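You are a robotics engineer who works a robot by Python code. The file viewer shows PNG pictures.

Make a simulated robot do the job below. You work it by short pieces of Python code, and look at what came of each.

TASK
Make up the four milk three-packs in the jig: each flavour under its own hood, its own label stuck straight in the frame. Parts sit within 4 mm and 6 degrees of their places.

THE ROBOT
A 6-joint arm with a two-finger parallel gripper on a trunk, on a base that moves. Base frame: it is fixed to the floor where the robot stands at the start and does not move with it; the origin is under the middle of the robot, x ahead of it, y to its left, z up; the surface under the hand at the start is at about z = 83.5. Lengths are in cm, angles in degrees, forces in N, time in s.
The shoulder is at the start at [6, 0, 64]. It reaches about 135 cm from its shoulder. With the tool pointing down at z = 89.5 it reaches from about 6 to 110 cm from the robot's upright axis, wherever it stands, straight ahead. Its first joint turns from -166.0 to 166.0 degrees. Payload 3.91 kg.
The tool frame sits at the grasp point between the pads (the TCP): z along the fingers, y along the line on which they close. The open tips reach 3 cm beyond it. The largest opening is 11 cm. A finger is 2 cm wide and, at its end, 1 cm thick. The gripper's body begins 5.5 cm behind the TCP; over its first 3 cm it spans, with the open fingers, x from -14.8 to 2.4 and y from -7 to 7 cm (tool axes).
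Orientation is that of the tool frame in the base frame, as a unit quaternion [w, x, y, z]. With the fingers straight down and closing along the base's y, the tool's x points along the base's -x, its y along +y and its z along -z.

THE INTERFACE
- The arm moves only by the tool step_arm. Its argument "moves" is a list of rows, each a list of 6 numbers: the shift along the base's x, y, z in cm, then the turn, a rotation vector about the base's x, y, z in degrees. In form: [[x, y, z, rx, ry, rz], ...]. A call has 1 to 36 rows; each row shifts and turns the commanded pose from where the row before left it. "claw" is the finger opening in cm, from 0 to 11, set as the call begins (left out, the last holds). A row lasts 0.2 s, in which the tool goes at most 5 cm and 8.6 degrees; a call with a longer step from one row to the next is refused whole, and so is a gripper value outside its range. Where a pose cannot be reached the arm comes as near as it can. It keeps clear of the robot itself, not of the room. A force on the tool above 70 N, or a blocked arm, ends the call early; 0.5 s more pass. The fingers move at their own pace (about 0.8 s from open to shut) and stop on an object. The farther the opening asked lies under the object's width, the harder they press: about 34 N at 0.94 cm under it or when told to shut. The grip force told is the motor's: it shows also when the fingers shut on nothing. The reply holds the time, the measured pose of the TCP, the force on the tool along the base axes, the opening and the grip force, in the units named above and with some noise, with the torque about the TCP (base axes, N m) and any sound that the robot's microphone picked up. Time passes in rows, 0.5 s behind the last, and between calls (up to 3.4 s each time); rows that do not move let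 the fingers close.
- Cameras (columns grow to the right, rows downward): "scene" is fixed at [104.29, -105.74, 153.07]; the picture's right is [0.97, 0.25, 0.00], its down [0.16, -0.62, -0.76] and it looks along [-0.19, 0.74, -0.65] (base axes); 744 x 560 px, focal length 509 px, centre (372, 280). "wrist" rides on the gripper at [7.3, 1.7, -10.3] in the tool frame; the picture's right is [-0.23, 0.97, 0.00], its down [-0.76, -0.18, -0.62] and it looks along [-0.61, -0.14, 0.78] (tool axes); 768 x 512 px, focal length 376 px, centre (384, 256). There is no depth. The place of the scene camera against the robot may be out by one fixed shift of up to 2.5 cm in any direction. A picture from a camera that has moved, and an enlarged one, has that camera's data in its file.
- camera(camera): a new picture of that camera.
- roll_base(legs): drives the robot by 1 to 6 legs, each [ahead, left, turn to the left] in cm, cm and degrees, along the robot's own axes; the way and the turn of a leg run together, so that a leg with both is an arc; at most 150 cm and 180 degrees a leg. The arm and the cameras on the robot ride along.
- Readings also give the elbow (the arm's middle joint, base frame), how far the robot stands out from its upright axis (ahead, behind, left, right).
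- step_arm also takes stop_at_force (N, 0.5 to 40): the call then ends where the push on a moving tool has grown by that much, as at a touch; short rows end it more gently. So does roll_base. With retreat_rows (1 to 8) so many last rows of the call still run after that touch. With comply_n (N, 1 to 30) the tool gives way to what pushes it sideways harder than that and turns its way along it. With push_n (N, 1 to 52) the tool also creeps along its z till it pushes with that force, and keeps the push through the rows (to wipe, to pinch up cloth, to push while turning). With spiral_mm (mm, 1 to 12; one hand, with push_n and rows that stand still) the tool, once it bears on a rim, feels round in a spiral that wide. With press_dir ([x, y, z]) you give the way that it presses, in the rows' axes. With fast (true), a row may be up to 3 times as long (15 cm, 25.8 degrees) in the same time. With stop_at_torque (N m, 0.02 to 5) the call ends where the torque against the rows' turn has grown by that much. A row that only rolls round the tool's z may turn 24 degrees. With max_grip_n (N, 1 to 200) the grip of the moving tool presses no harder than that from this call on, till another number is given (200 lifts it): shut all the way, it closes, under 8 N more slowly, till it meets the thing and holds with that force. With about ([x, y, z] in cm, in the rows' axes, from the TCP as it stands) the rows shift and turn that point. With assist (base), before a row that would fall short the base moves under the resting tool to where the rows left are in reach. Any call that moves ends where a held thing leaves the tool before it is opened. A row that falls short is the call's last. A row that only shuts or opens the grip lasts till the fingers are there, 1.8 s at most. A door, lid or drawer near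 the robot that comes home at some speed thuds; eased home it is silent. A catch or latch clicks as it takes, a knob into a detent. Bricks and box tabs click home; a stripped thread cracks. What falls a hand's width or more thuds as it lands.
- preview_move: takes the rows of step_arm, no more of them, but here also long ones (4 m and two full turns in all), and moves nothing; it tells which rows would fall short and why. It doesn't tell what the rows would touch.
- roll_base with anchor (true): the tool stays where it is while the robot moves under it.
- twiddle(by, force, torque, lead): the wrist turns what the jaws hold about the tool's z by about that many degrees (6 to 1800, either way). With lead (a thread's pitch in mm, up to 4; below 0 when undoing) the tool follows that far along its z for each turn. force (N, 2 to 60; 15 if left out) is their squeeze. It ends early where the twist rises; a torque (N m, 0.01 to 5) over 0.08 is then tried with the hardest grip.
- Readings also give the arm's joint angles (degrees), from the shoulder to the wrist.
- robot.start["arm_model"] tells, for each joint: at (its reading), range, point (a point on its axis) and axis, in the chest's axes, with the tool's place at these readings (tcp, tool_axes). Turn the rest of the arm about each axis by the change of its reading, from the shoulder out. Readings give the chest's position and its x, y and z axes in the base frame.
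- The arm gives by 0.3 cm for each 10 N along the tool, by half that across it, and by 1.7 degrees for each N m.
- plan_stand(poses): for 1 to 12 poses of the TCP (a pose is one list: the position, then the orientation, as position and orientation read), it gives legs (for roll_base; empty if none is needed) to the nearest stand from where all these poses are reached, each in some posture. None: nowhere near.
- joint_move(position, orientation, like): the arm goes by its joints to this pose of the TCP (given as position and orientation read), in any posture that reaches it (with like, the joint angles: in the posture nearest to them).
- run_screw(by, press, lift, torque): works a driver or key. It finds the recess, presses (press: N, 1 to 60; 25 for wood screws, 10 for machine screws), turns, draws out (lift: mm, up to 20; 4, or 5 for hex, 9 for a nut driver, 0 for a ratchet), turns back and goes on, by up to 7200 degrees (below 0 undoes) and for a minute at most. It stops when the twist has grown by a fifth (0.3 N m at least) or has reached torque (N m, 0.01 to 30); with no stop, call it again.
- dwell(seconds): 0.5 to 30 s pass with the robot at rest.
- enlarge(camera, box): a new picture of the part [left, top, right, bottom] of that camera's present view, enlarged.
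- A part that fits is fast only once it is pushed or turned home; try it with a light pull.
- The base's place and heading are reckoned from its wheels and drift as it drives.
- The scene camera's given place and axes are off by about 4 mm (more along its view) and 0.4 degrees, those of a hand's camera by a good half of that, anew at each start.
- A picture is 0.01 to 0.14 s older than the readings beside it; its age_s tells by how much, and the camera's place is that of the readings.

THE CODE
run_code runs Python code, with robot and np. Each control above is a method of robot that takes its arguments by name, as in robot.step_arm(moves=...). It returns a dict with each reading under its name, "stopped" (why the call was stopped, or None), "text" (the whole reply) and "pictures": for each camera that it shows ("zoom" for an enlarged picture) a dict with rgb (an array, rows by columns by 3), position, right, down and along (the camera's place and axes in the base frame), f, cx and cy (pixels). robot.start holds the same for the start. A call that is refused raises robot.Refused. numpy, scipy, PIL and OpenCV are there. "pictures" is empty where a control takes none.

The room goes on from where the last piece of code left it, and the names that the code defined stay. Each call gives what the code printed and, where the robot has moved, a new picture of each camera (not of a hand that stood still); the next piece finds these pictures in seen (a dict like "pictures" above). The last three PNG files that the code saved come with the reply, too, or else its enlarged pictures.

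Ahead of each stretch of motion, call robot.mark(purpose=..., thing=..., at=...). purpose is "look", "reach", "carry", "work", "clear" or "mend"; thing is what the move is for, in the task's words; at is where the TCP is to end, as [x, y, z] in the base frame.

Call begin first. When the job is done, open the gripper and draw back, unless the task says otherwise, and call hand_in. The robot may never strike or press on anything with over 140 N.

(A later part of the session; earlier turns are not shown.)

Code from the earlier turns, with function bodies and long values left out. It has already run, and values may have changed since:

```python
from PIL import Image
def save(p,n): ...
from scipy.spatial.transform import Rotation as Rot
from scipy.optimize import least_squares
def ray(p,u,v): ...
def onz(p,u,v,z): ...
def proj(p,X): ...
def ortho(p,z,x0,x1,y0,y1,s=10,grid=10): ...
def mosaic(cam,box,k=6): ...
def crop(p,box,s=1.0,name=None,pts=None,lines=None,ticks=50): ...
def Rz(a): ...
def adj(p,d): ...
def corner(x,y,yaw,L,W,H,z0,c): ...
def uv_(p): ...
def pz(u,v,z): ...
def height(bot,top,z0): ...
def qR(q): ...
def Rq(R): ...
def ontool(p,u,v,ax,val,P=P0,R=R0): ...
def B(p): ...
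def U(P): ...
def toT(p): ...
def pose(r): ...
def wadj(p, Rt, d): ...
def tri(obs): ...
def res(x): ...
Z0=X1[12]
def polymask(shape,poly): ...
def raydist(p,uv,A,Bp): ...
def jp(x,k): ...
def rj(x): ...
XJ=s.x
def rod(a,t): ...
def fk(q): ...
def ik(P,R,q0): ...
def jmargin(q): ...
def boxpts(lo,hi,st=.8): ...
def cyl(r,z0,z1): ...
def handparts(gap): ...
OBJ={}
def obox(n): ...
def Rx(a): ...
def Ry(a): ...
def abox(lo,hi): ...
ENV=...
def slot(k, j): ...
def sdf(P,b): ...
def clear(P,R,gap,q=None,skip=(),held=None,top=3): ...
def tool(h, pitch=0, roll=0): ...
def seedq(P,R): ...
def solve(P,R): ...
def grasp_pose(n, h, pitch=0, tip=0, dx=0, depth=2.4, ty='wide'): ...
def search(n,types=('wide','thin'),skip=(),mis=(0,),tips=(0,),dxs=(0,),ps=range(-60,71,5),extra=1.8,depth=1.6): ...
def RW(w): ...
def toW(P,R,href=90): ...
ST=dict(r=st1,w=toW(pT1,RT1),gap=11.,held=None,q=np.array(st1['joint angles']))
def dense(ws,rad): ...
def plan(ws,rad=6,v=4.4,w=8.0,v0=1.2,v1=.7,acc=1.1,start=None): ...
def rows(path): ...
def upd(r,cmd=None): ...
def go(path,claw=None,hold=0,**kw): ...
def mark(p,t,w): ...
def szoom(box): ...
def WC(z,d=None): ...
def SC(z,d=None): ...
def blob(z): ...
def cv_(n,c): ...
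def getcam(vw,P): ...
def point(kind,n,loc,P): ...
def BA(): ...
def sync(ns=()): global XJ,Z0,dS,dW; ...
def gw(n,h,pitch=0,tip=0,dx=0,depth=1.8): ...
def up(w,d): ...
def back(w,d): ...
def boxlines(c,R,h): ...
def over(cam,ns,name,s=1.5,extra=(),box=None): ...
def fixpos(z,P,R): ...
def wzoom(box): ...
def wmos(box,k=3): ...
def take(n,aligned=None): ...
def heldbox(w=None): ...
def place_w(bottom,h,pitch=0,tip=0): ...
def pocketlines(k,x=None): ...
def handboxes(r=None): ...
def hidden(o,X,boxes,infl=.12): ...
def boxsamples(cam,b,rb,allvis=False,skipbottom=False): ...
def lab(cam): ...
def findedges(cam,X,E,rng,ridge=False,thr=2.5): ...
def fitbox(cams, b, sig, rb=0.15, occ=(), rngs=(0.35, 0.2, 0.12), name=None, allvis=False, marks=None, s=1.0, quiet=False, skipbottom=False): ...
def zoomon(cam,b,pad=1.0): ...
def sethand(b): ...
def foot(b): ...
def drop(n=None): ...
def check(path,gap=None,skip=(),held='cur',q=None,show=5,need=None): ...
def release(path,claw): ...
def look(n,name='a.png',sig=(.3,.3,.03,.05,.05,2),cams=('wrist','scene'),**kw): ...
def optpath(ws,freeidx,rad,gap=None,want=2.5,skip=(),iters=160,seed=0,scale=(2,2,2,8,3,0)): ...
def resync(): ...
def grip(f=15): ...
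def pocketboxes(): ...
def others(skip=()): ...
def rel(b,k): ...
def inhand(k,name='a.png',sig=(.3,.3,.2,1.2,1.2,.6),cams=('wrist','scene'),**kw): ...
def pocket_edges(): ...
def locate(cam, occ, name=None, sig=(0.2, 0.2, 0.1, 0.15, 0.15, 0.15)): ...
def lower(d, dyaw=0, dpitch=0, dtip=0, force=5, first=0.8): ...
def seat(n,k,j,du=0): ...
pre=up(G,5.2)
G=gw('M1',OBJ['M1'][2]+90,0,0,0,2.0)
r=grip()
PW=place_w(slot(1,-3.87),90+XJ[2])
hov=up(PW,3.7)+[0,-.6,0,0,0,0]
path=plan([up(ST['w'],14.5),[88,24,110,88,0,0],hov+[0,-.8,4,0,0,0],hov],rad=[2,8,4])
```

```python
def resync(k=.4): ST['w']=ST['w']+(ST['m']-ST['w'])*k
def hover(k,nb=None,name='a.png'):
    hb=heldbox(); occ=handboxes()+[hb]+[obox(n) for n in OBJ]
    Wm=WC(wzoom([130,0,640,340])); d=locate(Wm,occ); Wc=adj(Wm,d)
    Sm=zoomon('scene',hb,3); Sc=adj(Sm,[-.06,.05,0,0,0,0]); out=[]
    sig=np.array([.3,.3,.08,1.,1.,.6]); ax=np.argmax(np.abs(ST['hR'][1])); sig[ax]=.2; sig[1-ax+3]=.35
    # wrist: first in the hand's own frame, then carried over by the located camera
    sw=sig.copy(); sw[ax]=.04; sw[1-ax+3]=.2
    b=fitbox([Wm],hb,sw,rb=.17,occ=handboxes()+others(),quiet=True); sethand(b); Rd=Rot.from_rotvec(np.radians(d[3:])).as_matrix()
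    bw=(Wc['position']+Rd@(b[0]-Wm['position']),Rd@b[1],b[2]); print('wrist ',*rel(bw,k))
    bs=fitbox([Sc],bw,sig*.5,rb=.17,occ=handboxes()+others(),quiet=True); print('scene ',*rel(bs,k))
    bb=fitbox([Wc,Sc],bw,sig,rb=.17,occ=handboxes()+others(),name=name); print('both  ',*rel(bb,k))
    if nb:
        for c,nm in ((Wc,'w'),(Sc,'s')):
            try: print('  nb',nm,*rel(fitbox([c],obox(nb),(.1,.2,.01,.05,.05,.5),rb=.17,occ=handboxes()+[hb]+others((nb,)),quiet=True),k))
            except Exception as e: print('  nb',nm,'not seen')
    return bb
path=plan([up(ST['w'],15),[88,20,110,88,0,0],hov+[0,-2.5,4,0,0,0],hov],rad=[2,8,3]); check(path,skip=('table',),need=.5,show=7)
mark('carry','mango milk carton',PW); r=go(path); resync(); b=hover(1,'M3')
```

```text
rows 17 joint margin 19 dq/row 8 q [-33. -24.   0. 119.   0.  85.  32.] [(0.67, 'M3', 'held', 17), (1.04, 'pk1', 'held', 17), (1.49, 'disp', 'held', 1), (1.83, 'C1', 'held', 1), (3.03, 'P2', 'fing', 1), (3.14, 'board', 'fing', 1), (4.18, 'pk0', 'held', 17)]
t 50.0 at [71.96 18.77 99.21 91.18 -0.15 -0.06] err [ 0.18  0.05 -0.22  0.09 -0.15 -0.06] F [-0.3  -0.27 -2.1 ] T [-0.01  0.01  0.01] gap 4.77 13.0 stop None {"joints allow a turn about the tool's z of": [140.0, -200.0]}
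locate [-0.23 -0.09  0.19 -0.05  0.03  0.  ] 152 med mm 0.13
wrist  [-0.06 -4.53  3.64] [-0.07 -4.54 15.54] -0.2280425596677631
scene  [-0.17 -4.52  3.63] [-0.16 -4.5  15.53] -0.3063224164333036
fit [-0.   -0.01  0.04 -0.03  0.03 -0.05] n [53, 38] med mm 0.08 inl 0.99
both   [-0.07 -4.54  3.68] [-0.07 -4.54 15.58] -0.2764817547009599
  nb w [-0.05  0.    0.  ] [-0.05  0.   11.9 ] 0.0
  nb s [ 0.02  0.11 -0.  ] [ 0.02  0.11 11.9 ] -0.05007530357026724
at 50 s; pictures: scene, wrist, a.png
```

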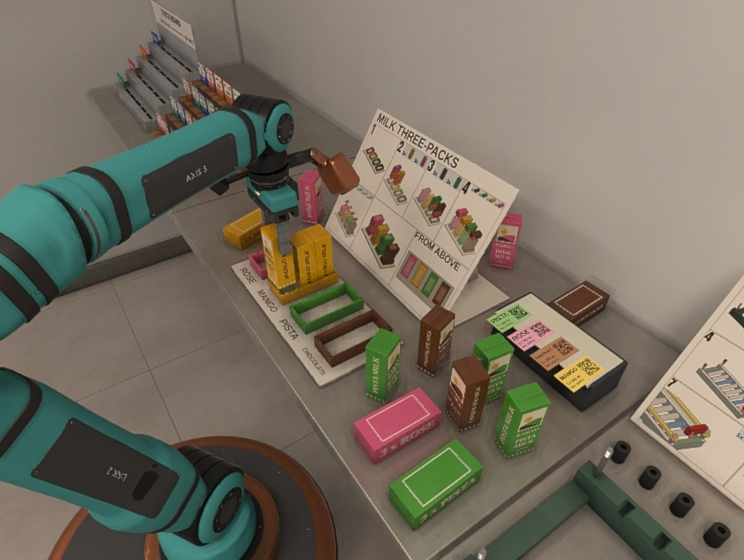

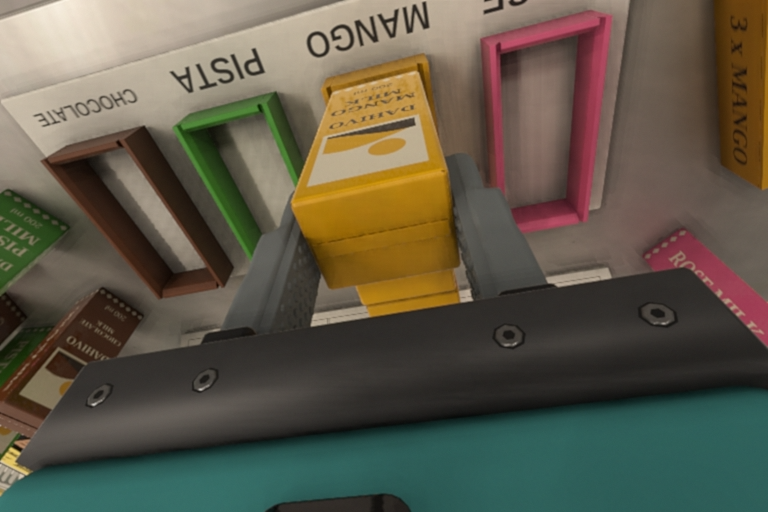

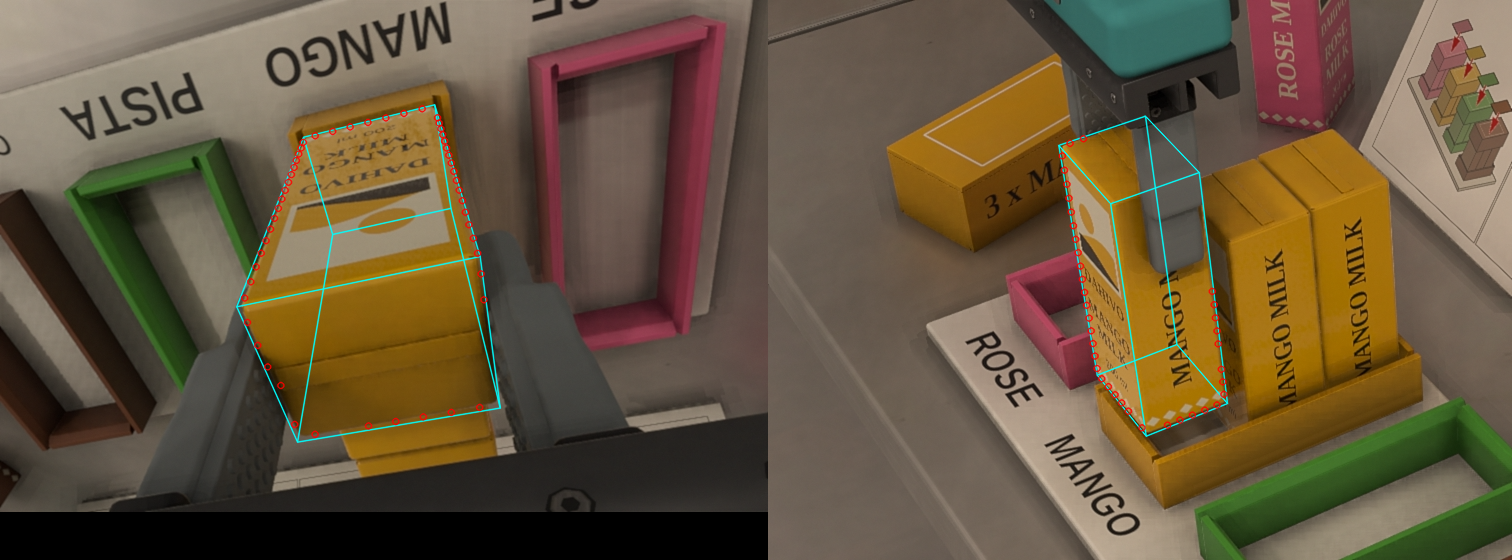

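```python
r=lower([.05,.75,-3.68],dyaw=.25,first=.9)
Sm=SC(szoom([250,200,374,315])); crop(Sm,[0,0,744,560],1.3,'a.png');
```

```text
t 52.1 at [71.95 19.55 95.82 91.18 -0.1   0.05] err [ 0.07  0.05  0.16 -0.19 -0.04  0.07] F [-0.13  0.29 -0.4 ] T [-0.    0.05 -0.03] gap 4.77 13.5 stop None {"joints allow a turn about the tool's z of": [140.0, -200.0]}
left to go [-0.07 -0.05 -0.16]
at 52 s; pictures: scene, wrist, a.png
```

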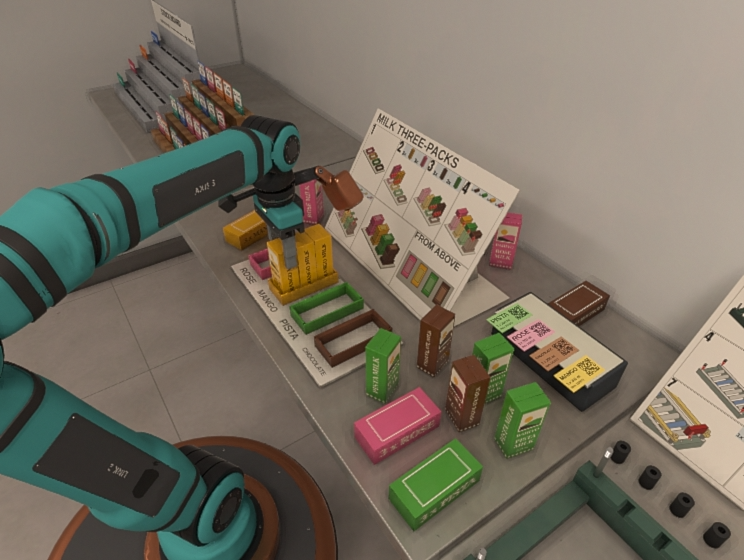

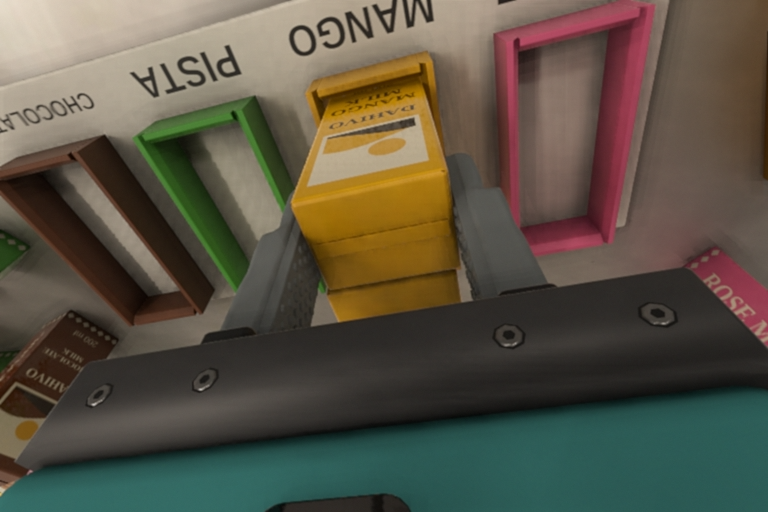

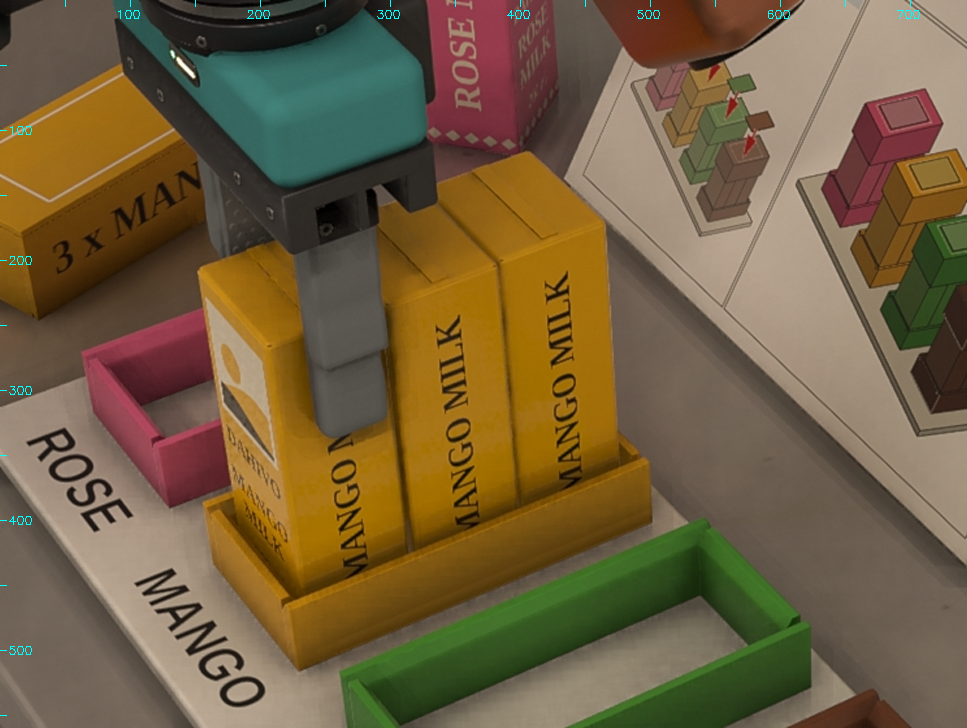

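```python
seat('M1',1,-3.8); seat('M3',1,.07); seat('M2',1,3.9,-.1); resync()
for m,p in ((0,0),(-5,0),(-8,0),(-8,-5),(-8,-10),(-12,0),(-12,-5),(-12,-10)):
    G=gw('R2',OBJ['R2'][2]+180+m,p,0,0,1.7); q,ok=solve(G[:3],RW(G)); print(m,p,clear(G[:3],RW(G),6.,q,skip=('R2',),top=4),clear(G[:3],RW(G),6.,q,skip=[k for k in list(ENV)+list(OBJ) if k!='R2'],top=1))
```

```text
0 0 [(0.22, 'board', 'copper'), (1.44, 'wall', 'cam'), (2.55, 'C3', 'fing'), (4.47, 'strutR', 'rail')] [(1.1, 'R2', 'fing')]
-5 0 [(0.95, 'board', 'copper'), (1.83, 'wall', 'rail'), (2.91, 'C3', 'fing'), (4.29, 'strutR', 'rail')] [(1.0, 'R2', 'fing')]
-8 0 [(1.43, 'board', 'copper'), (1.76, 'wall', 'rail'), (3.07, 'C3', 'fing'), (4.23, 'strutR', 'rail')] [(0.93, 'R2', 'fing')]
-8 -5 [(1.5, 'board', 'copper'), (2.11, 'wall', 'rail'), (2.92, 'C3', 'fing'), (3.87, 'strutR', 'rail')] [(0.91, 'R2', 'fing')]
-8 -10 [(1.68, 'board', 'copper'), (2.46, 'wall', 'rail'), (2.72, 'C3', 'fing'), (3.33, 'R3', 'copper')] [(0.89, 'R2', 'fing')]
-12 0 [(1.7, 'wall', 'rail'), (2.09, 'board', 'copper'), (3.29, 'C3', 'fing'), (4.17, 'strutR', 'rail')] [(0.83, 'R2', 'fing')]
-12 -5 [(2.01, 'wall', 'rail'), (2.23, 'board', 'copper'), (3.13, 'C3', 'fing'), (3.9, 'strutR', 'rail')] [(0.8, 'R2', 'fing')]
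-12 -10 [(2.11, 'board', 'fore'), (2.32, 'wall', 'rail'), (2.79, 'R3', 'copper'), (2.94, 'C3', 'fing')] [(0.77, 'R2', 'fing')]
at 52 s; pictures: none, as the robot has not moved
```

```python
G=gw('R2',OBJ['R2'][2]+180-9,0,0,0,1.8)
path=plan([up(ST['w'],7),[80,42,118,150,0,0],[87.4,63,117,203,0,0],up(G,6),G],rad=[3,10,6,3],v1=.5); check(path,gap=6.1,need=.45,show=7)
mark('reach','rose milk carton',G); r=release(path,6.1); assert not r['stopped']; resync()
r=grip(); resync()
```

```text
rows 24 joint margin 12 dq/row 11 q [  -3.   15.    0.   85.    0.   81. -120.] [(0.51, 'M1', 'fing', 1), (0.8, 'board', 'copper', 21), (0.87, 'M3', 'fing', 1), (0.96, 'R2', 'fing', 22), (1.74, 'wall', 'rail', 22), (3.13, 'C3', 'fing', 22), (4.2, 'strutR', 'rail', 24)]
t 58.0 at [ 87.33  63.36  95.11 212.13   0.35  -0.08] err [-0.05 -0.13 -0.15 -0.27  0.35 -0.08] F [ 0.3   0.41 -0.3 ] T [-0.02  0.01  0.  ] gap 6.1 0.0 stop None {"joints allow a turn about the tool's z of": [290.0, -50.0]}
t 59.6 at [ 87.3   63.45  95.21 212.48   0.46   0.04] err [-0.06  0.01  0.01  0.19  0.32  0.07] F [-0.21 -1.26  1.4 ] T [ 0.06 -0.    0.01] gap 3.8 13.2 stop None {'mean force': [-0.29, -0.33, 0.28], "joints allow a turn about the tool's z of": [290.0, -50.0]}
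at 60 s; pictures: scene, wrist
```

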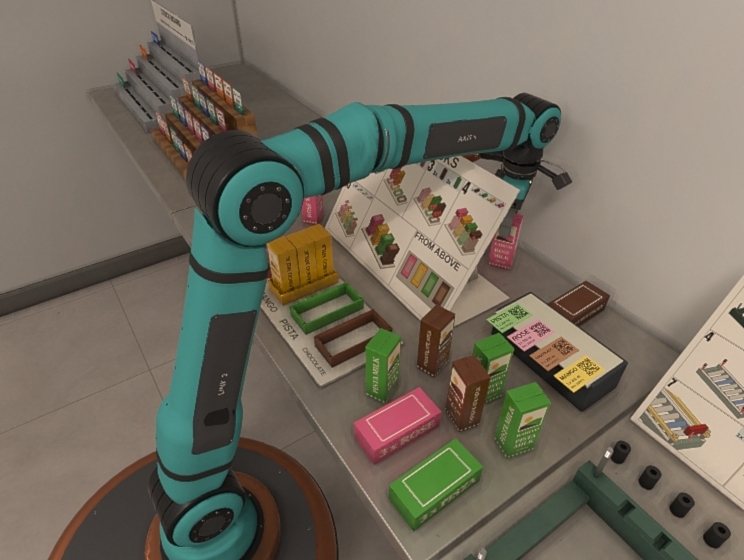

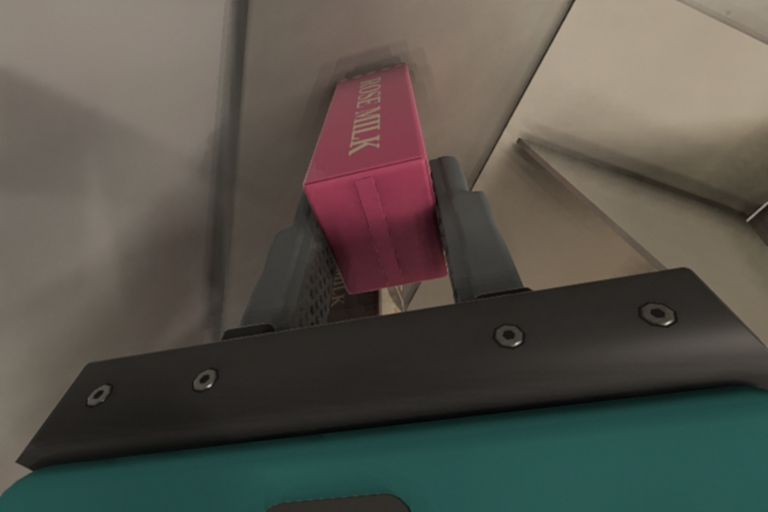

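```python
take('R2'); inhand(0,name=None,cams=('wrist',),sig=(.3,.3,.05,.6,.6,.5),rb=.17)
PW=place_w(slot(0,3.88)+[.12,0,0],180+XJ[2]); hov=up(PW,3.7)
path=plan([ST['w']+[0,0,7,-9,0,0],[86,62.5,125.5,195,0,0],[67,36,124,181,0,0],up(hov,10),hov],rad=[3,9,12,4]); check(path,skip=('table',),need=.9,show=7)
mark('carry','rose milk carton',PW); r=go(path); resync(); b=hover(0)
```

```text
in hand [0.12 0.   5.8 ]
fit [ 0.   -0.04 -0.1   0.06  0.02  0.79] n [46] med mm 0.05 inl 0.96
held foot, top, yaw in pocket axes [25.93 40.1  -0.85] [25.97 40.12 11.05] 32.18536620339549
rows 23 joint margin 2 dq/row 7 q [-38. -12.   0. 110.   0.  82. -54.] [(1.03, 'pk0', 'held', 23), (1.39, 'board', 'copper', 1), (1.55, 'C3', 'held', 4), (1.71, 'wall', 'rail', 2), (4.06, 'pk1', 'held', 23), (4.26, 'strutR', 'rail', 1), (4.36, 'M2', 'held', 19)]
t 65.5 at [ 62.14  26.72  99.67 181.25  -0.19   0.18] err [ 0.04 -0.04 -0.09  0.16 -0.19  0.18] F [ 0.09  0.35 -1.8 ] T [ 0.04  0.02 -0.01] gap 3.79 13.1 stop None {"joints allow a turn about the tool's z of": [220.0, -110.0]}
locate [-0.04  0.07 -0.16  0.02  0.07 -0.06] 41 med mm 0.12
wrist  [0.03 3.89 3.47] [-0.02  3.91 15.37] 0.506677605276515
scene  [-0.25  4.09  3.47] [-0.31  4.1  15.37] 0.39226872975662985
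fit [-0.01  0.04 -0.02  0.03 -0.09 -1.07] n [52, 21] med mm 0.10 inl 0.95
both   [0.02 3.93 3.45] [-0.04  3.95 15.35] -0.5644800521667648
at 66 s; pictures: scene, wrist, a.png
```

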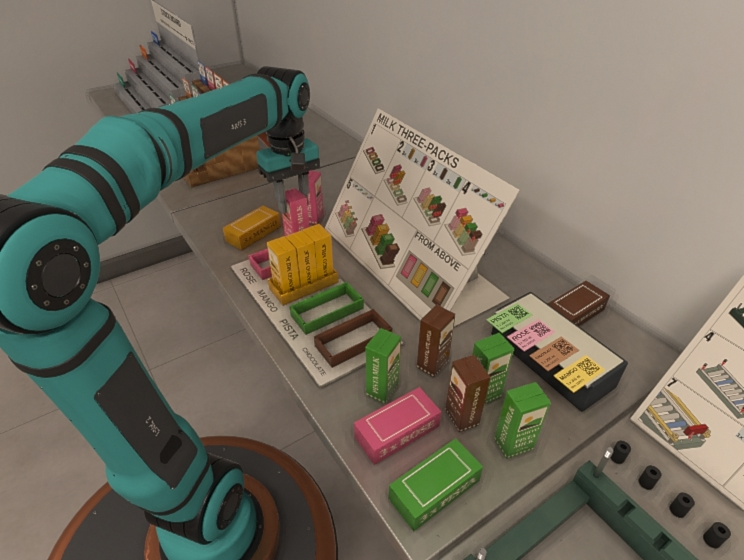

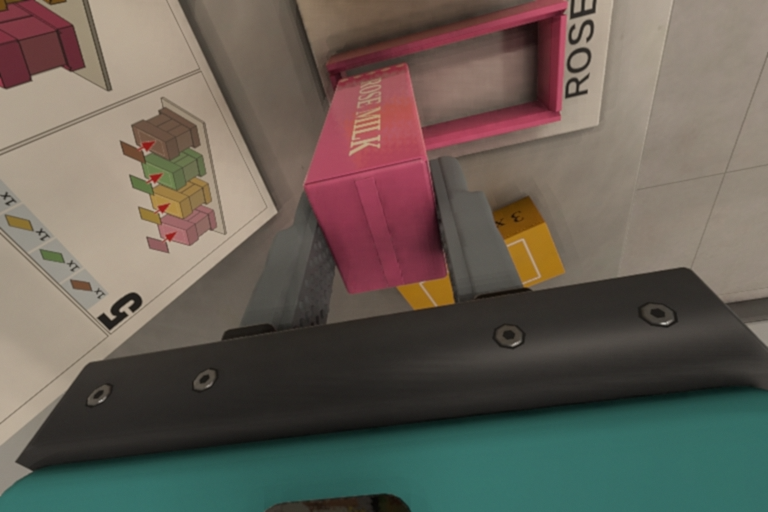

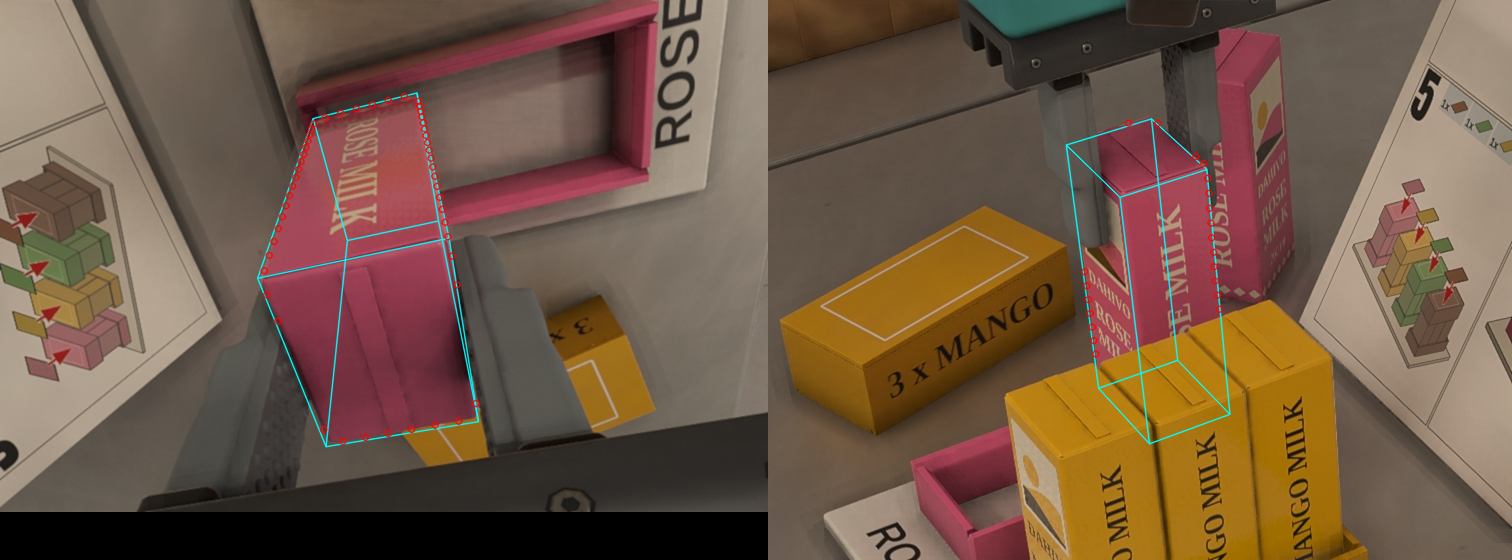

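```python
r=lower([0,-.03,-3.65]); resync(1 if r['stopped'] else .4)
seat('R2',0,3.87)
for m,p in ((0,0),(-5,0),(-8,0),(-8,-5),(-8,-10),(-12,0),(-12,-10)):
    G=gw('R3',OBJ['R3'][2]+90+m,p,0,0,1.7); q,ok=solve(G[:3],RW(G)); print(m,p,clear(G[:3],RW(G),6.8,q,skip=('R3',),top=4),clear(G[:3],RW(G),6.8,q,skip=[k for k in list(ENV)+list(OBJ) if k!='R3'],top=1))
```

```text
t 67.5 at [ 62.06  26.71  96.08 181.25  -0.19   0.18] err [-0.05 -0.01  0.    0.1  -0.11  0.11] F [ 0.43  0.12 -2.3 ] T [ 0.01  0.01 -0.01] gap 3.79 13.0 stop None {"joints allow a turn about the tool's z of": [220.0, -110.0]}
left to go [ 0.05  0.01 -0.  ]
0 0 [(0.93, 'board', 'copper'), (1.68, 'wall', 'rail'), (2.09, 'strutL', 'copper'), (4.86, 'C3', 'fing')] [(1.0, 'R3', 'fing')]
-5 0 [(1.56, 'wall', 'rail'), (1.71, 'board', 'copper'), (3.08, 'strutL', 'copper'), (5.27, 'C3', 'fing')] [(0.9, 'R3', 'fing')]
-8 0 [(1.52, 'wall', 'rail'), (2.21, 'board', 'copper'), (3.63, 'strutL', 'copper'), (5.43, 'table', 'upper')] [(0.83, 'R3', 'fing')]
-8 -5 [(1.83, 'wall', 'rail'), (2.31, 'board', 'fore'), (3.53, 'strutL', 'copper'), (5.45, 'C3', 'fing')] [(0.81, 'R3', 'fing')]
-8 -10 [(2.04, 'board', 'fore'), (2.15, 'wall', 'rail'), (3.41, 'strutL', 'copper'), (5.35, 'C3', 'fing')] [(0.79, 'R3', 'fing')]
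-12 0 [(1.48, 'wall', 'rail'), (2.53, 'board', 'fore'), (4.35, 'strutL', 'copper'), (5.43, 'table', 'upper')] [(0.72, 'R3', 'fing')]
-12 -10 [(2.03, 'board', 'fore'), (2.04, 'wall', 'rail'), (4.15, 'strutL', 'copper'), (5.65, 'C3', 'fing')] [(0.66, 'R3', 'fing')]
at 67 s; pictures: scene, wrist
```

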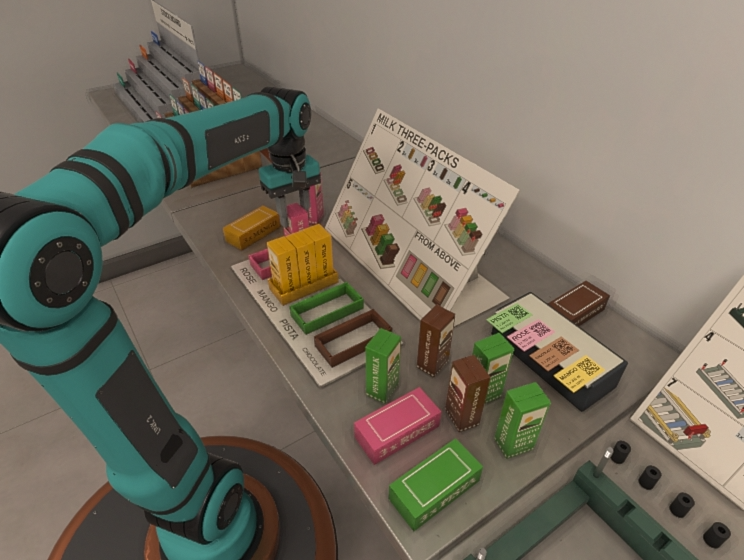

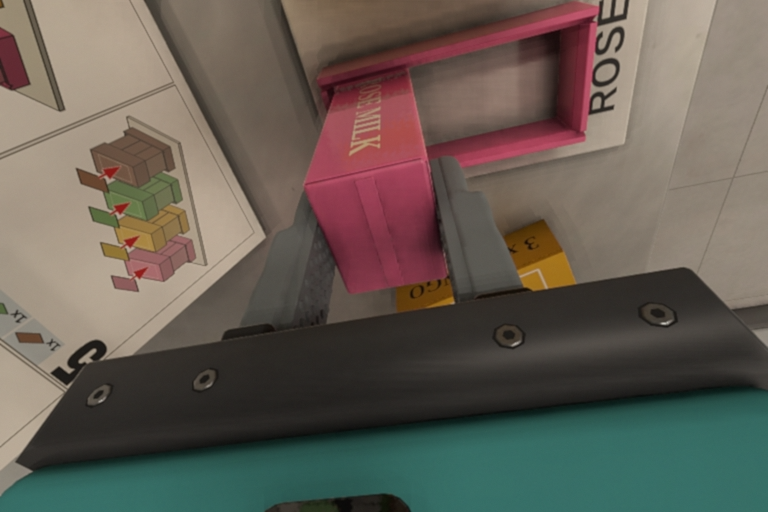

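```python
G=gw('R3',OBJ['R3'][2]+90-8,0,0,0,1.8); pre=up(G,6)+[0,0,0,-5,0,0]
path=plan([up(ST['w'],7),[65,42,118,190,0,0],[69,62.8,117,200,0,0],pre],rad=[3,10,6]); check(path,gap=6.8,need=.9,show=7)
mark('reach','rose milk carton',G); r=release(path,6.8); assert not r['stopped']; resync()
look('R3',cams=('wrist',),sig=(.5,.5,.01,.02,.02,4),rngs=(.6,.3,.12),rb=.17);
```

```text
rows 18 joint margin 11 dq/row 6 q [-16.  18.   0.  74.   0.  88. -99.] [(1.48, 'R2', 'fing', 1), (1.48, 'wall', 'rail', 18), (2.51, 'board', 'copper', 18), (2.98, 'R3', 'fing', 18), (4.83, 'table', 'upper', 13), (5.8, 'strutL', 'copper', 18), (6.13, 'M3', 'fing', 1)]
t 72.2 at [ 69.15  63.56 101.04 204.86   0.23   0.03] err [ 0.03  0.04 -0.22 -0.12  0.23  0.03] F [1.   0.23 0.1 ] T [-0.01  0.01  0.  ] gap 6.78 0.0 stop None {"joints allow a turn about the tool's z of": [270.0, -70.0]}
fit [-0.09  0.09 -0.19  0.01 -0.    0.36] n [59] med mm 0.06 inl 1.00
R3 [ 69.11  63.39 128.35  83.27]
at 72 s; pictures: scene, wrist, a.png
```

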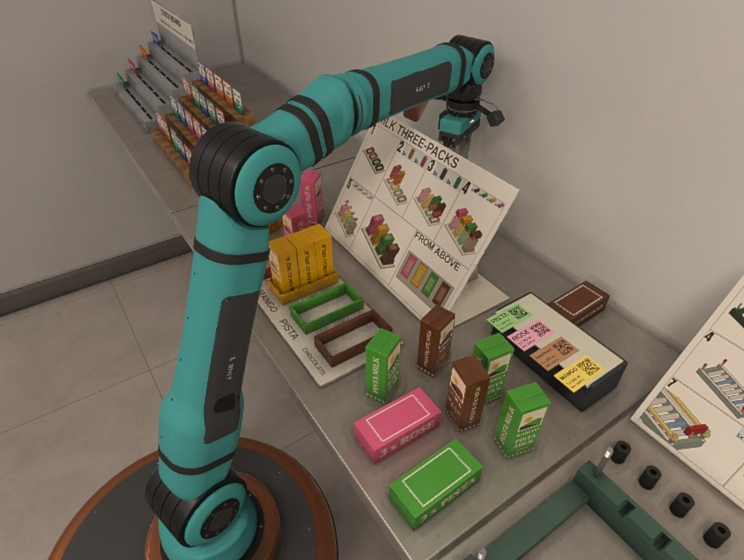

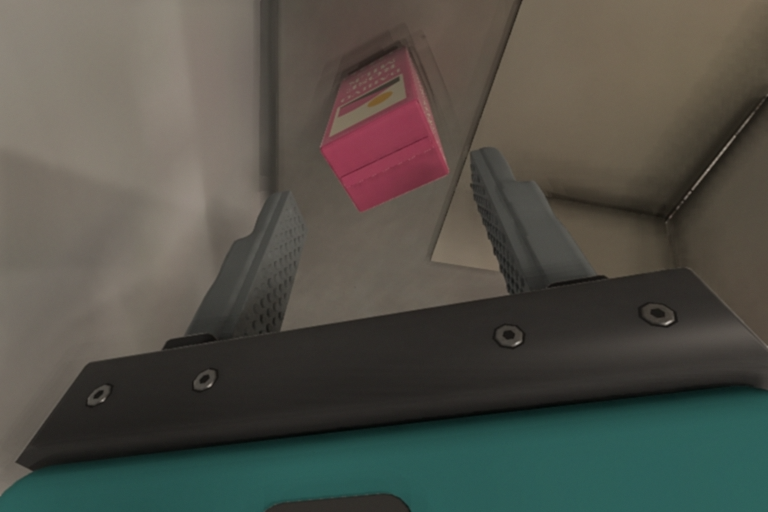

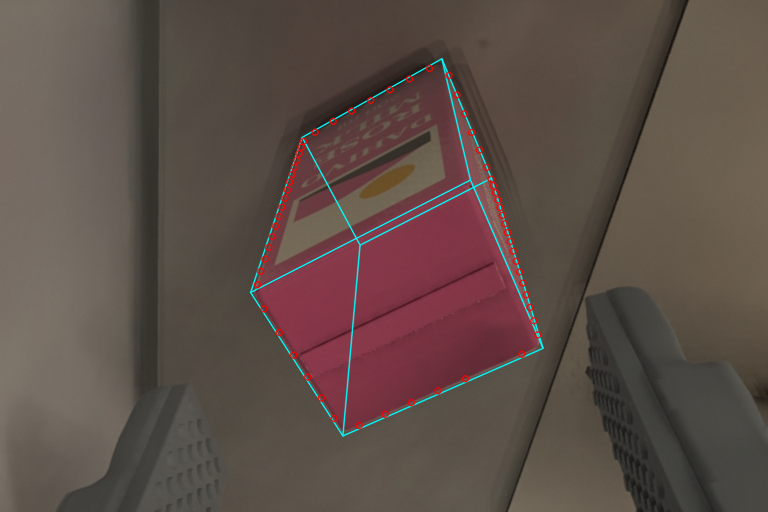

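```python
OBJ['R3'][3]=Z0
G=gw('R3',OBJ['R3'][2]+90-8,0,0,0,1.8)
path=plan([G],v=2.2); check(path,skip=('R3',),need=1.2); r=go(path); assert not r['stopped']; resync()
r=grip(); assert 4.6<r['finger_gap']<4.9; resync()
take('R3'); inhand(0,name=None,cams=('wrist',),sig=(.3,.3,.05,.6,.6,.5),rb=.17)
PW=place_w(slot(0,0)+[.12,0,0],270+XJ[2]); hov=up(PW,3.7)+[0,-.6,0,0,0,0]
path=plan([ST['w']+[0,0,7,-6,0,0],[69,62.3,125.3,208,0,0],[64,32,123,255,0,0],up(hov,10)+[0,-1.5,0,0,0,0],hov],rad=[3,8.5,12,4]); check(path,skip=('table',),need=.5,show=7)
mark('carry','rose milk carton',PW); r=go(path); resync(); b=hover(0,'R2')
```

```text
rows 4 joint margin 28 dq/row 2 q [ -16.   18.    0.   81.    0.   82. -104.] [(1.48, 'wall', 'rail', 1), (1.84, 'board', 'copper', 3), (3.44, 'strutL', 'copper', 4), (5.45, 'table', 'upper', 1), (5.57, 'C3', 'fing', 4)]
t 73.4 at [ 69.08  63.31  95.15 210.41   0.14  -0.22] err [-0.03 -0.07 -0.11  0.06  0.14 -0.22] F [0.72 0.25 0.3 ] T [-0.03  0.    0.  ] gap 6.78 0.1 stop None {"joints allow a turn about the tool's z of": [270.0, -60.0]}
t 75.1 at [ 69.07  63.36  95.19 210.41   0.2    0.25] err [-0.03 -0.   -0.02  0.04  0.15  0.34] F [ 0.06 -0.22 -0.4 ] T [-0.05  0.04 -0.01] gap 4.97 13.5 stop None {'mean force': [-0.12, -0.19, 0.12], "joints allow a turn about the tool's z of": [270.0, -60.0]}
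Traceback (most recent call last):
  File "code56", line 5, in <module>
    r=grip(); assert 4.6<r['finger_gap']<4.9; resync()
                     ^^^^^^^^^^^^^^^^^^^^^^^
AssertionError
at 75 s; pictures: scene, wrist
```

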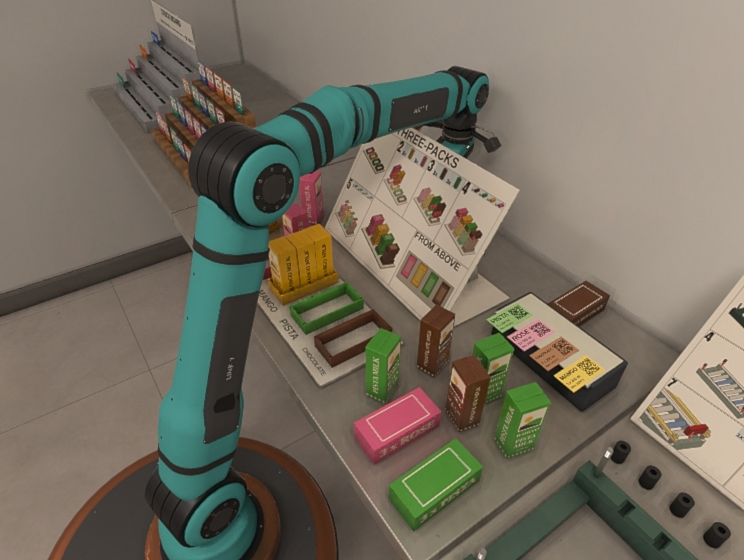

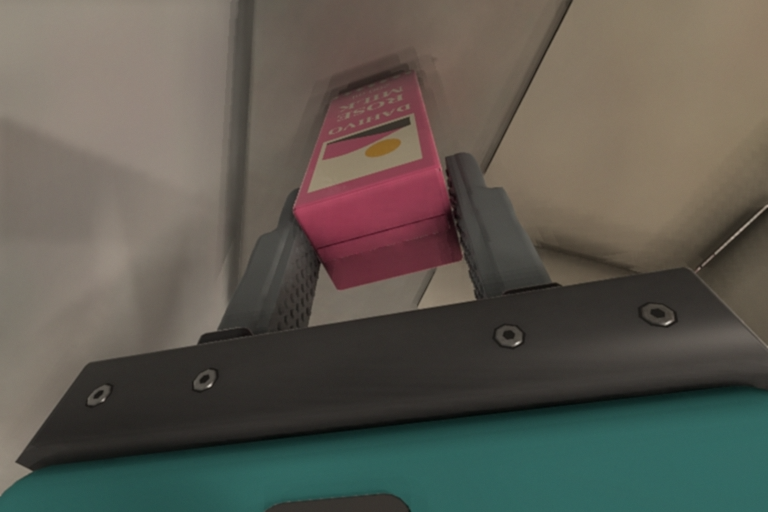

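```python
resync(); take('R3'); 
b=heldbox(); b=(b[0],b[1]@Rz(5),b[2]); sethand(b)
inhand(0,name='b.png',cams=('wrist',),sig=(.3,.3,.05,.6,.6,4),rb=.17)
b=heldbox(); dy=(np.degrees(np.arctan2(b[1][1,0],b[1][0,0]))-ST['m'][3]+45)%90-45; print('yaw in hand',dy)
PW=place_w(slot(0,0)+[.12,0,0],270+XJ[2]-dy); hov=up(PW,3.7)+[0,-.9,0,0,0,0]
path=plan([ST['w']+[0,0,7,-6,0,0],[69,62.3,125.3,208,0,0],[64,32,123,255,0,0],up(hov,10)+[0,-1.5,0,0,0,0],hov],rad=[3,8.5,12,4]); check(path,skip=('table',),need=.5,show=7)
mark('carry','rose milk carton',PW); r=go(path); resync()
inhand(0,name='b.png',cams=('wrist',),sig=(.3,.3,.05,.6,.6,4),rb=.17,rngs=(.5,.25,.12))
b=hover(0,'R2')
```

```text
in hand [0.07 0.   5.78]
fit [ 0.02  0.07 -0.14  0.27 -0.13 -0.32] n [53] med mm 0.04 inl 1.00
held foot, top, yaw in pocket axes [ 7.59 40.31 -0.89] [ 7.65 40.37 11.01] 33.99994982502932
yaw in hand 4.679047507326928
rows 23 joint margin 1 dq/row 7 q [ -41.  -16.    0.  113.    0.   83. -135.] [(0.95, 'R2', 'held', 23), (1.03, 'pk0', 'held', 23), (1.64, 'wall', 'rail', 2), (1.82, 'board', 'copper', 1), (3.5, 'M3', 'fing', 23), (3.62, 'M1', 'fing', 23), (3.65, 'strutL', 'copper', 1)]
t 80.1 at [ 62.27  22.21  99.99 266.16   0.06  -0.15] err [-0.07  0.24  0.21 -0.25  0.06 -0.15] F [ 0.02 -0.92 -1.8 ] T [-0.   -0.01 -0.01] gap 4.87 12.2 stop None {"joints allow a turn about the tool's z of": [300.0, -30.0]}
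fit [-0.05 -0.   -0.02  0.5   0.11 -1.56] n [26] med mm 0.04 inl 0.96
held foot, top, yaw in pocket axes [ 0.07 -0.72  3.89] [ 0.1  -0.58 15.79] -1.8124561497951674
locate [-0.18  0.39  0.72  0.03  0.03  0.  ] 34 med mm 0.03
wrist  [-0.11 -0.33  4.61] [-0.08 -0.17 16.51] -1.8094143164119316
scene  [-0.14 -0.56  4.61] [-0.11 -0.47 16.51] -1.9009101997632456
fit [-0.02  0.28 -0.35 -0.24  0.09 -0.24] n [25, 27] med mm 0.07 inl 0.85
both   [-0.09 -0.59  4.26] [-0.08 -0.48 16.16] -2.0512110158386463
  nb w [-0.09  4.08  0.  ] [-0.09  4.08 11.9 ] 0.0932205628321654
  nb s [-0.12  3.92  0.  ] [-0.12  3.92 11.9 ] -0.09325597371710614
at 80 s; pictures: scene, wrist, b.png, a.png
```

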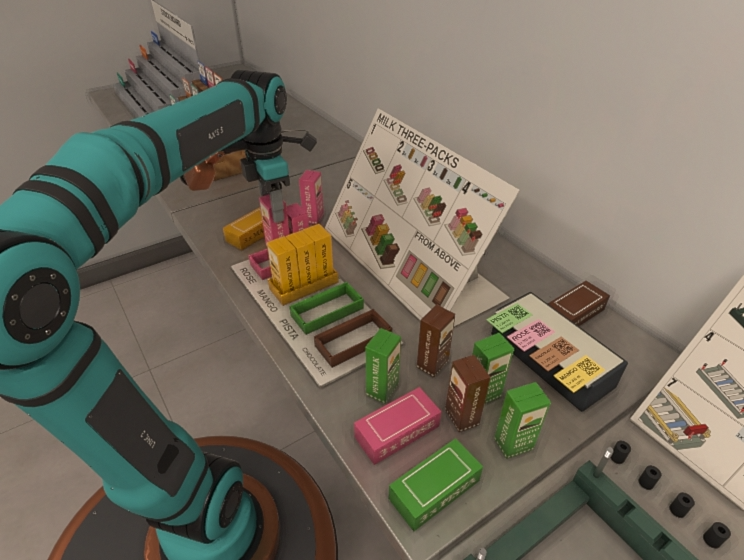

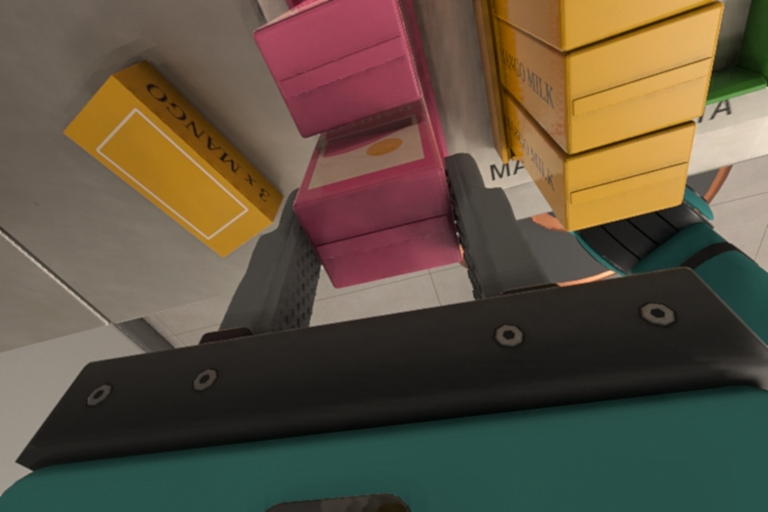

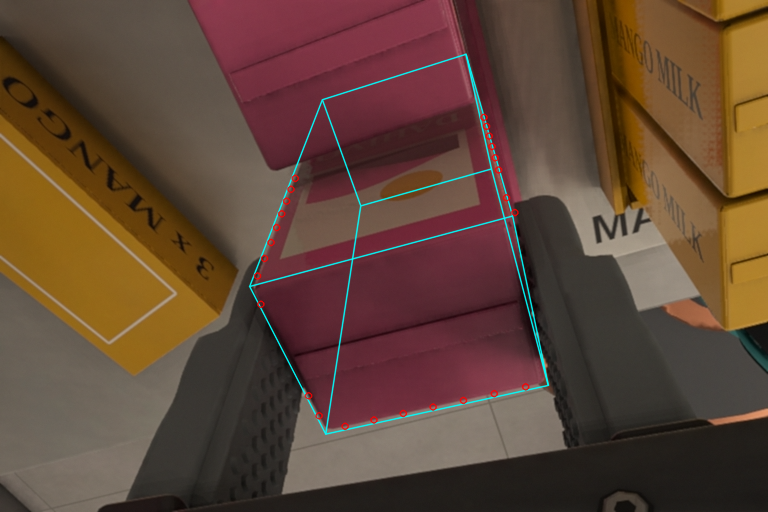

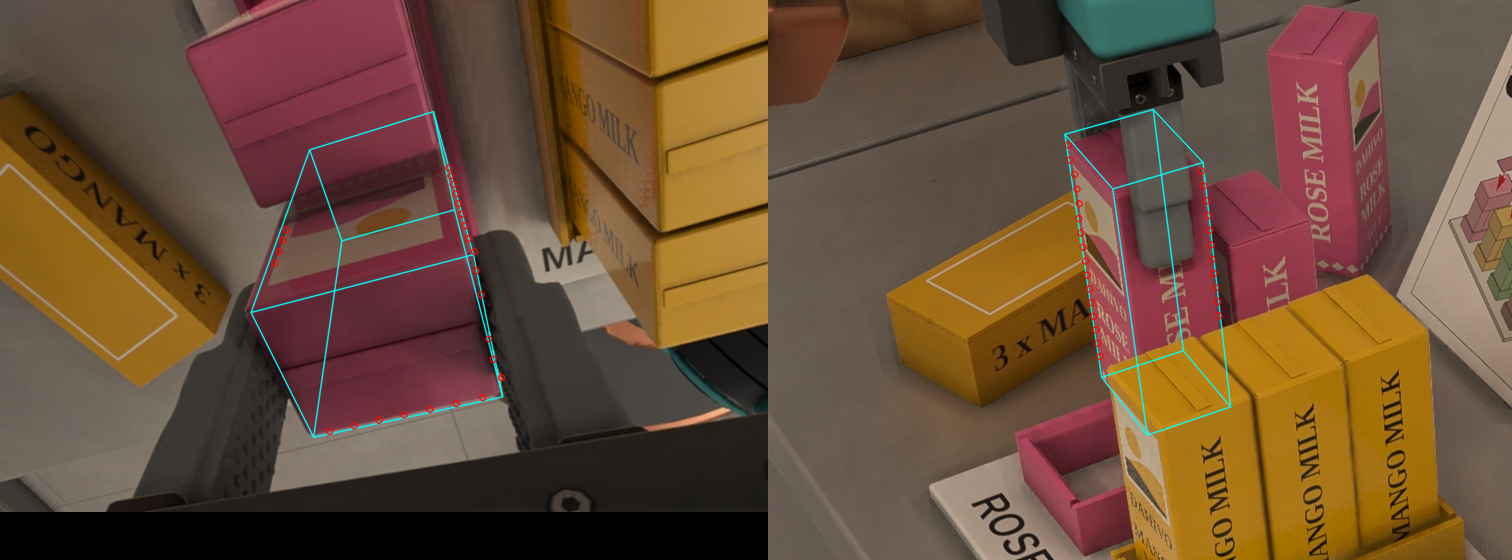

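```python
def rob(r,c=1.5): return np.sign(r)*c*np.sqrt(np.log1p((r/c)**2))
def fitbox(cams,b,sig,rb=.17,occ=(),rngs=(.35,.2,.12),name=None,allvis=False,marks=None,s=1.,quiet=False,skipbottom=False):
    sig=np.array(sig,float); x=np.zeros(6)
    def bx(x): return b[0]+b[1]@x[:3],b[1]@Rot.from_rotvec(np.radians(x[3:])).as_matrix(),b[2]
    for rng in rngs:
        D=[]; c,R,h=bx(x)
        for cam in cams:
            sets=[(boxsamples(cam,(c,R,h),rb,allvis,skipbottom),False)]+([(marks,True)] if marks is not None else [])
            for (L,E),ridge in sets:
                if len(L)==0: continue
                X=c+L@R.T; v=~hidden(cam['position'],X,occ); L,E,X=L[v],E[v],X[v]
                if len(L)==0: continue
                ok,uv,n,ppc=findedges(cam,X,E@R.T,rng,ridge); D.append((cam,L[ok],uv[ok],n[ok],ppc[ok]))
        def raw(x):
            c,R,h=bx(x); return np.concatenate([((proj(cam,c+L@R.T)-uv)*n).sum(1)/ppc for cam,L,uv,n,ppc in D if len(L)])
        x=least_squares(lambda x:np.r_[rob(raw(x)/.04,max(1,rng*10)),x/sig],x).x
    e=np.abs(raw(x))
    if not quiet: print('fit',x,'n',[len(d[1]) for d in D],'med mm %.2f'%(np.median(e)*10),'inl %.2f'%np.mean(e<.06))
    if name:
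        ims=[crop(cam,[0,0,*cam['rgb'].shape[1::-1]],s,None,pts=np.concatenate([d[2] for d in D if d[0] is cam]+[np.zeros((0,2))]),lines=[proj(cam,l) for l in boxlines(*bx(x))],ticks=0) for cam in cams]
        Hm=max(i.shape[0] for i in ims); Image.fromarray(np.hstack([np.pad(i,((0,Hm-i.shape[0]),(0,0),(0,0))) for i in ims])).save(name)
    return bx(x)
def injig(): return [n for n in OBJ if abs(OBJ[n][0]-XJ[0])<18 and abs(OBJ[n][1]-XJ[1])<6]
def locate(cam,occ,name=None,sig=(.2,.2,.12,.15,.15,.15),use=None):
    X=[];E=[]; use=injig() if use is None else use
    bs=[((slot(k,0)+[0,0,XJ[6]/2],Rz(XJ[2]),np.array([XJ[5],XJ[4],XJ[6]])/2),.001,'pk%d'%k) for k in range(4)]+[(obox(n),.001 if n[0]=='h' else .17,n) for n in use]
    for b,rb,n in bs:
        L,e=boxsamples(cam,b,rb)
        if len(L)==0: continue
        x=b[0]+L@b[1].T; oc=[ENV['pk%d'%j] for j in range(4) if 'pk%d'%j!=n]+[obox(m) for m in OBJ if m!=n]+list(occ)
        v=~hidden(cam['position'],x,oc)&((x-cam['position'])@cam['along']>3); X.append(x[v]);E.append(e[v]@b[1].T)
    X=np.concatenate(X);E=np.concatenate(E); d=np.zeros(6)
    for rng in (.35,.18,.1):
        ok,uv,n,ppc=findedges(adj(cam,d),X,E,rng); raw=lambda d:((proj(adj(cam,d),X[ok])-uv[ok])*n[ok]).sum(1)/ppc[ok]
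        d=least_squares(lambda d:np.r_[rob(raw(d)/.08,max(.7,rng*5)),d/np.array(sig)],d).x
    print('locate',d,ok.sum(),'med mm %.2f'%(np.median(np.abs(raw(d)))*10))
    if name: crop(cam,[0,0,*cam['rgb'].shape[1::-1]],1,name,pts=uv[ok],ticks=0)
    return d
def hover(k,nb=None,name='a.png'):
    hb=heldbox(); Wm=WC(wzoom([130,0,720,340])); d=locate(Wm,handboxes()+[hb]); Wc=adj(Wm,d)
    Sm=zoomon('scene',hb,3); Sc=adj(Sm,[-.06,.05,0,0,0,0])
    sig=np.array([.3,.3,.08,1.,1.,.6]); ax=np.argmax(np.abs(ST['hR'][1])); sig[ax]=.2; sig[1-ax+3]=.35
    sw=sig.copy(); sw[ax]=.04; sw[1-ax+3]=.2
    b=fitbox([Wm],hb,sw,occ=handboxes()+others(),quiet=True); sethand(b); Rd=Rot.from_rotvec(np.radians(d[3:])).as_matrix()
    bw=(Wc['position']+Rd@(b[0]-Wm['position']),Rd@b[1],b[2]); print('wrist ',*rel(bw,k))
    bs=fitbox([Sc],bw,sig*.5,occ=handboxes()+others(),quiet=True); print('scene ',*rel(bs,k))
    bb=fitbox([Wc,Sc],bw,sig,occ=handboxes()+others(),name=name); print('both  ',*rel(bb,k))
    if nb:
        for c,nm in ((Wc,'w'),(Sc,'s')):
            try: print('  nb',nm,*rel(fitbox([c],obox(nb),(.1,.2,.03,.05,.05,.5),occ=handboxes()+[hb]+others((nb,)),quiet=True),k))
            except Exception as e: print('  nb',nm,'not seen')
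    return bb
b=hover(0,'R2')
```

```text
locate [-0.11  0.04  0.05  0.01  0.01  0.09] 101 med mm 0.25
wrist  [-0.02 -0.7   3.94] [ 0.   -0.53 15.84] -1.7447149911331223
scene  [-0.05 -0.6   3.94] [-0.03 -0.5  15.84] -1.8932913318442672
fit [-0.   -0.05  0.02 -0.37  0.02 -0.11] n [27, 28] med mm 0.09 inl 0.98
both   [-0.01 -0.61  3.96] [ 0.   -0.52 15.86] -1.8554217711720469
  nb w [-0.02  3.89 -0.02] [-0.02  3.89 11.88] 0.6034225008985175
  nb s [-0.09  3.92  0.01] [-0.09  3.92 11.91] -0.07195721442460012
at 80 s; pictures: a.png
```

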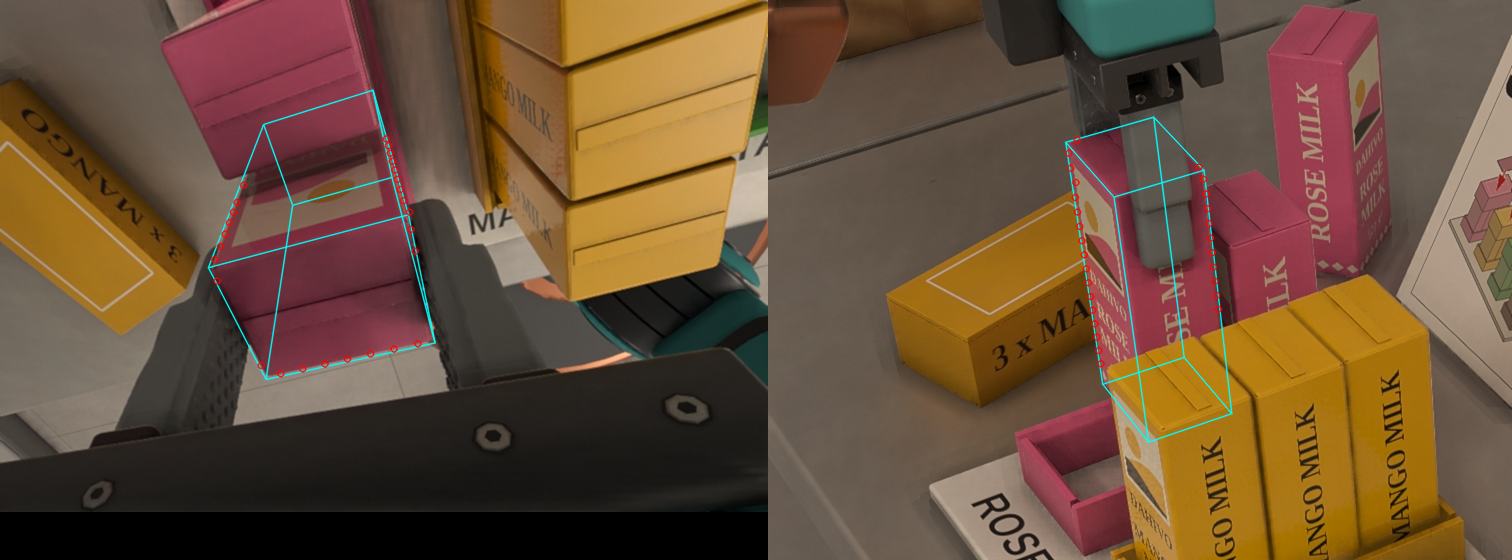

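```python
r=lower([0,.63,-3.93],dyaw=2.3,dpitch=-.45); resync(1 if r['stopped'] else .4)
```

```text
t 82.1 at [ 62.33  22.61  96.06 268.31  -0.41  -0.08] err [ 0.04  0.    0.12 -0.3   0.02 -0.02] F [0.3  0.27 0.7 ] T [-0.03 -0.03  0.04] gap 4.87 13.9 stop None {"joints allow a turn about the tool's z of": [310.0, -30.0]}
left to go [-0.04 -0.   -0.12]
at 82 s; pictures: scene, wrist
```

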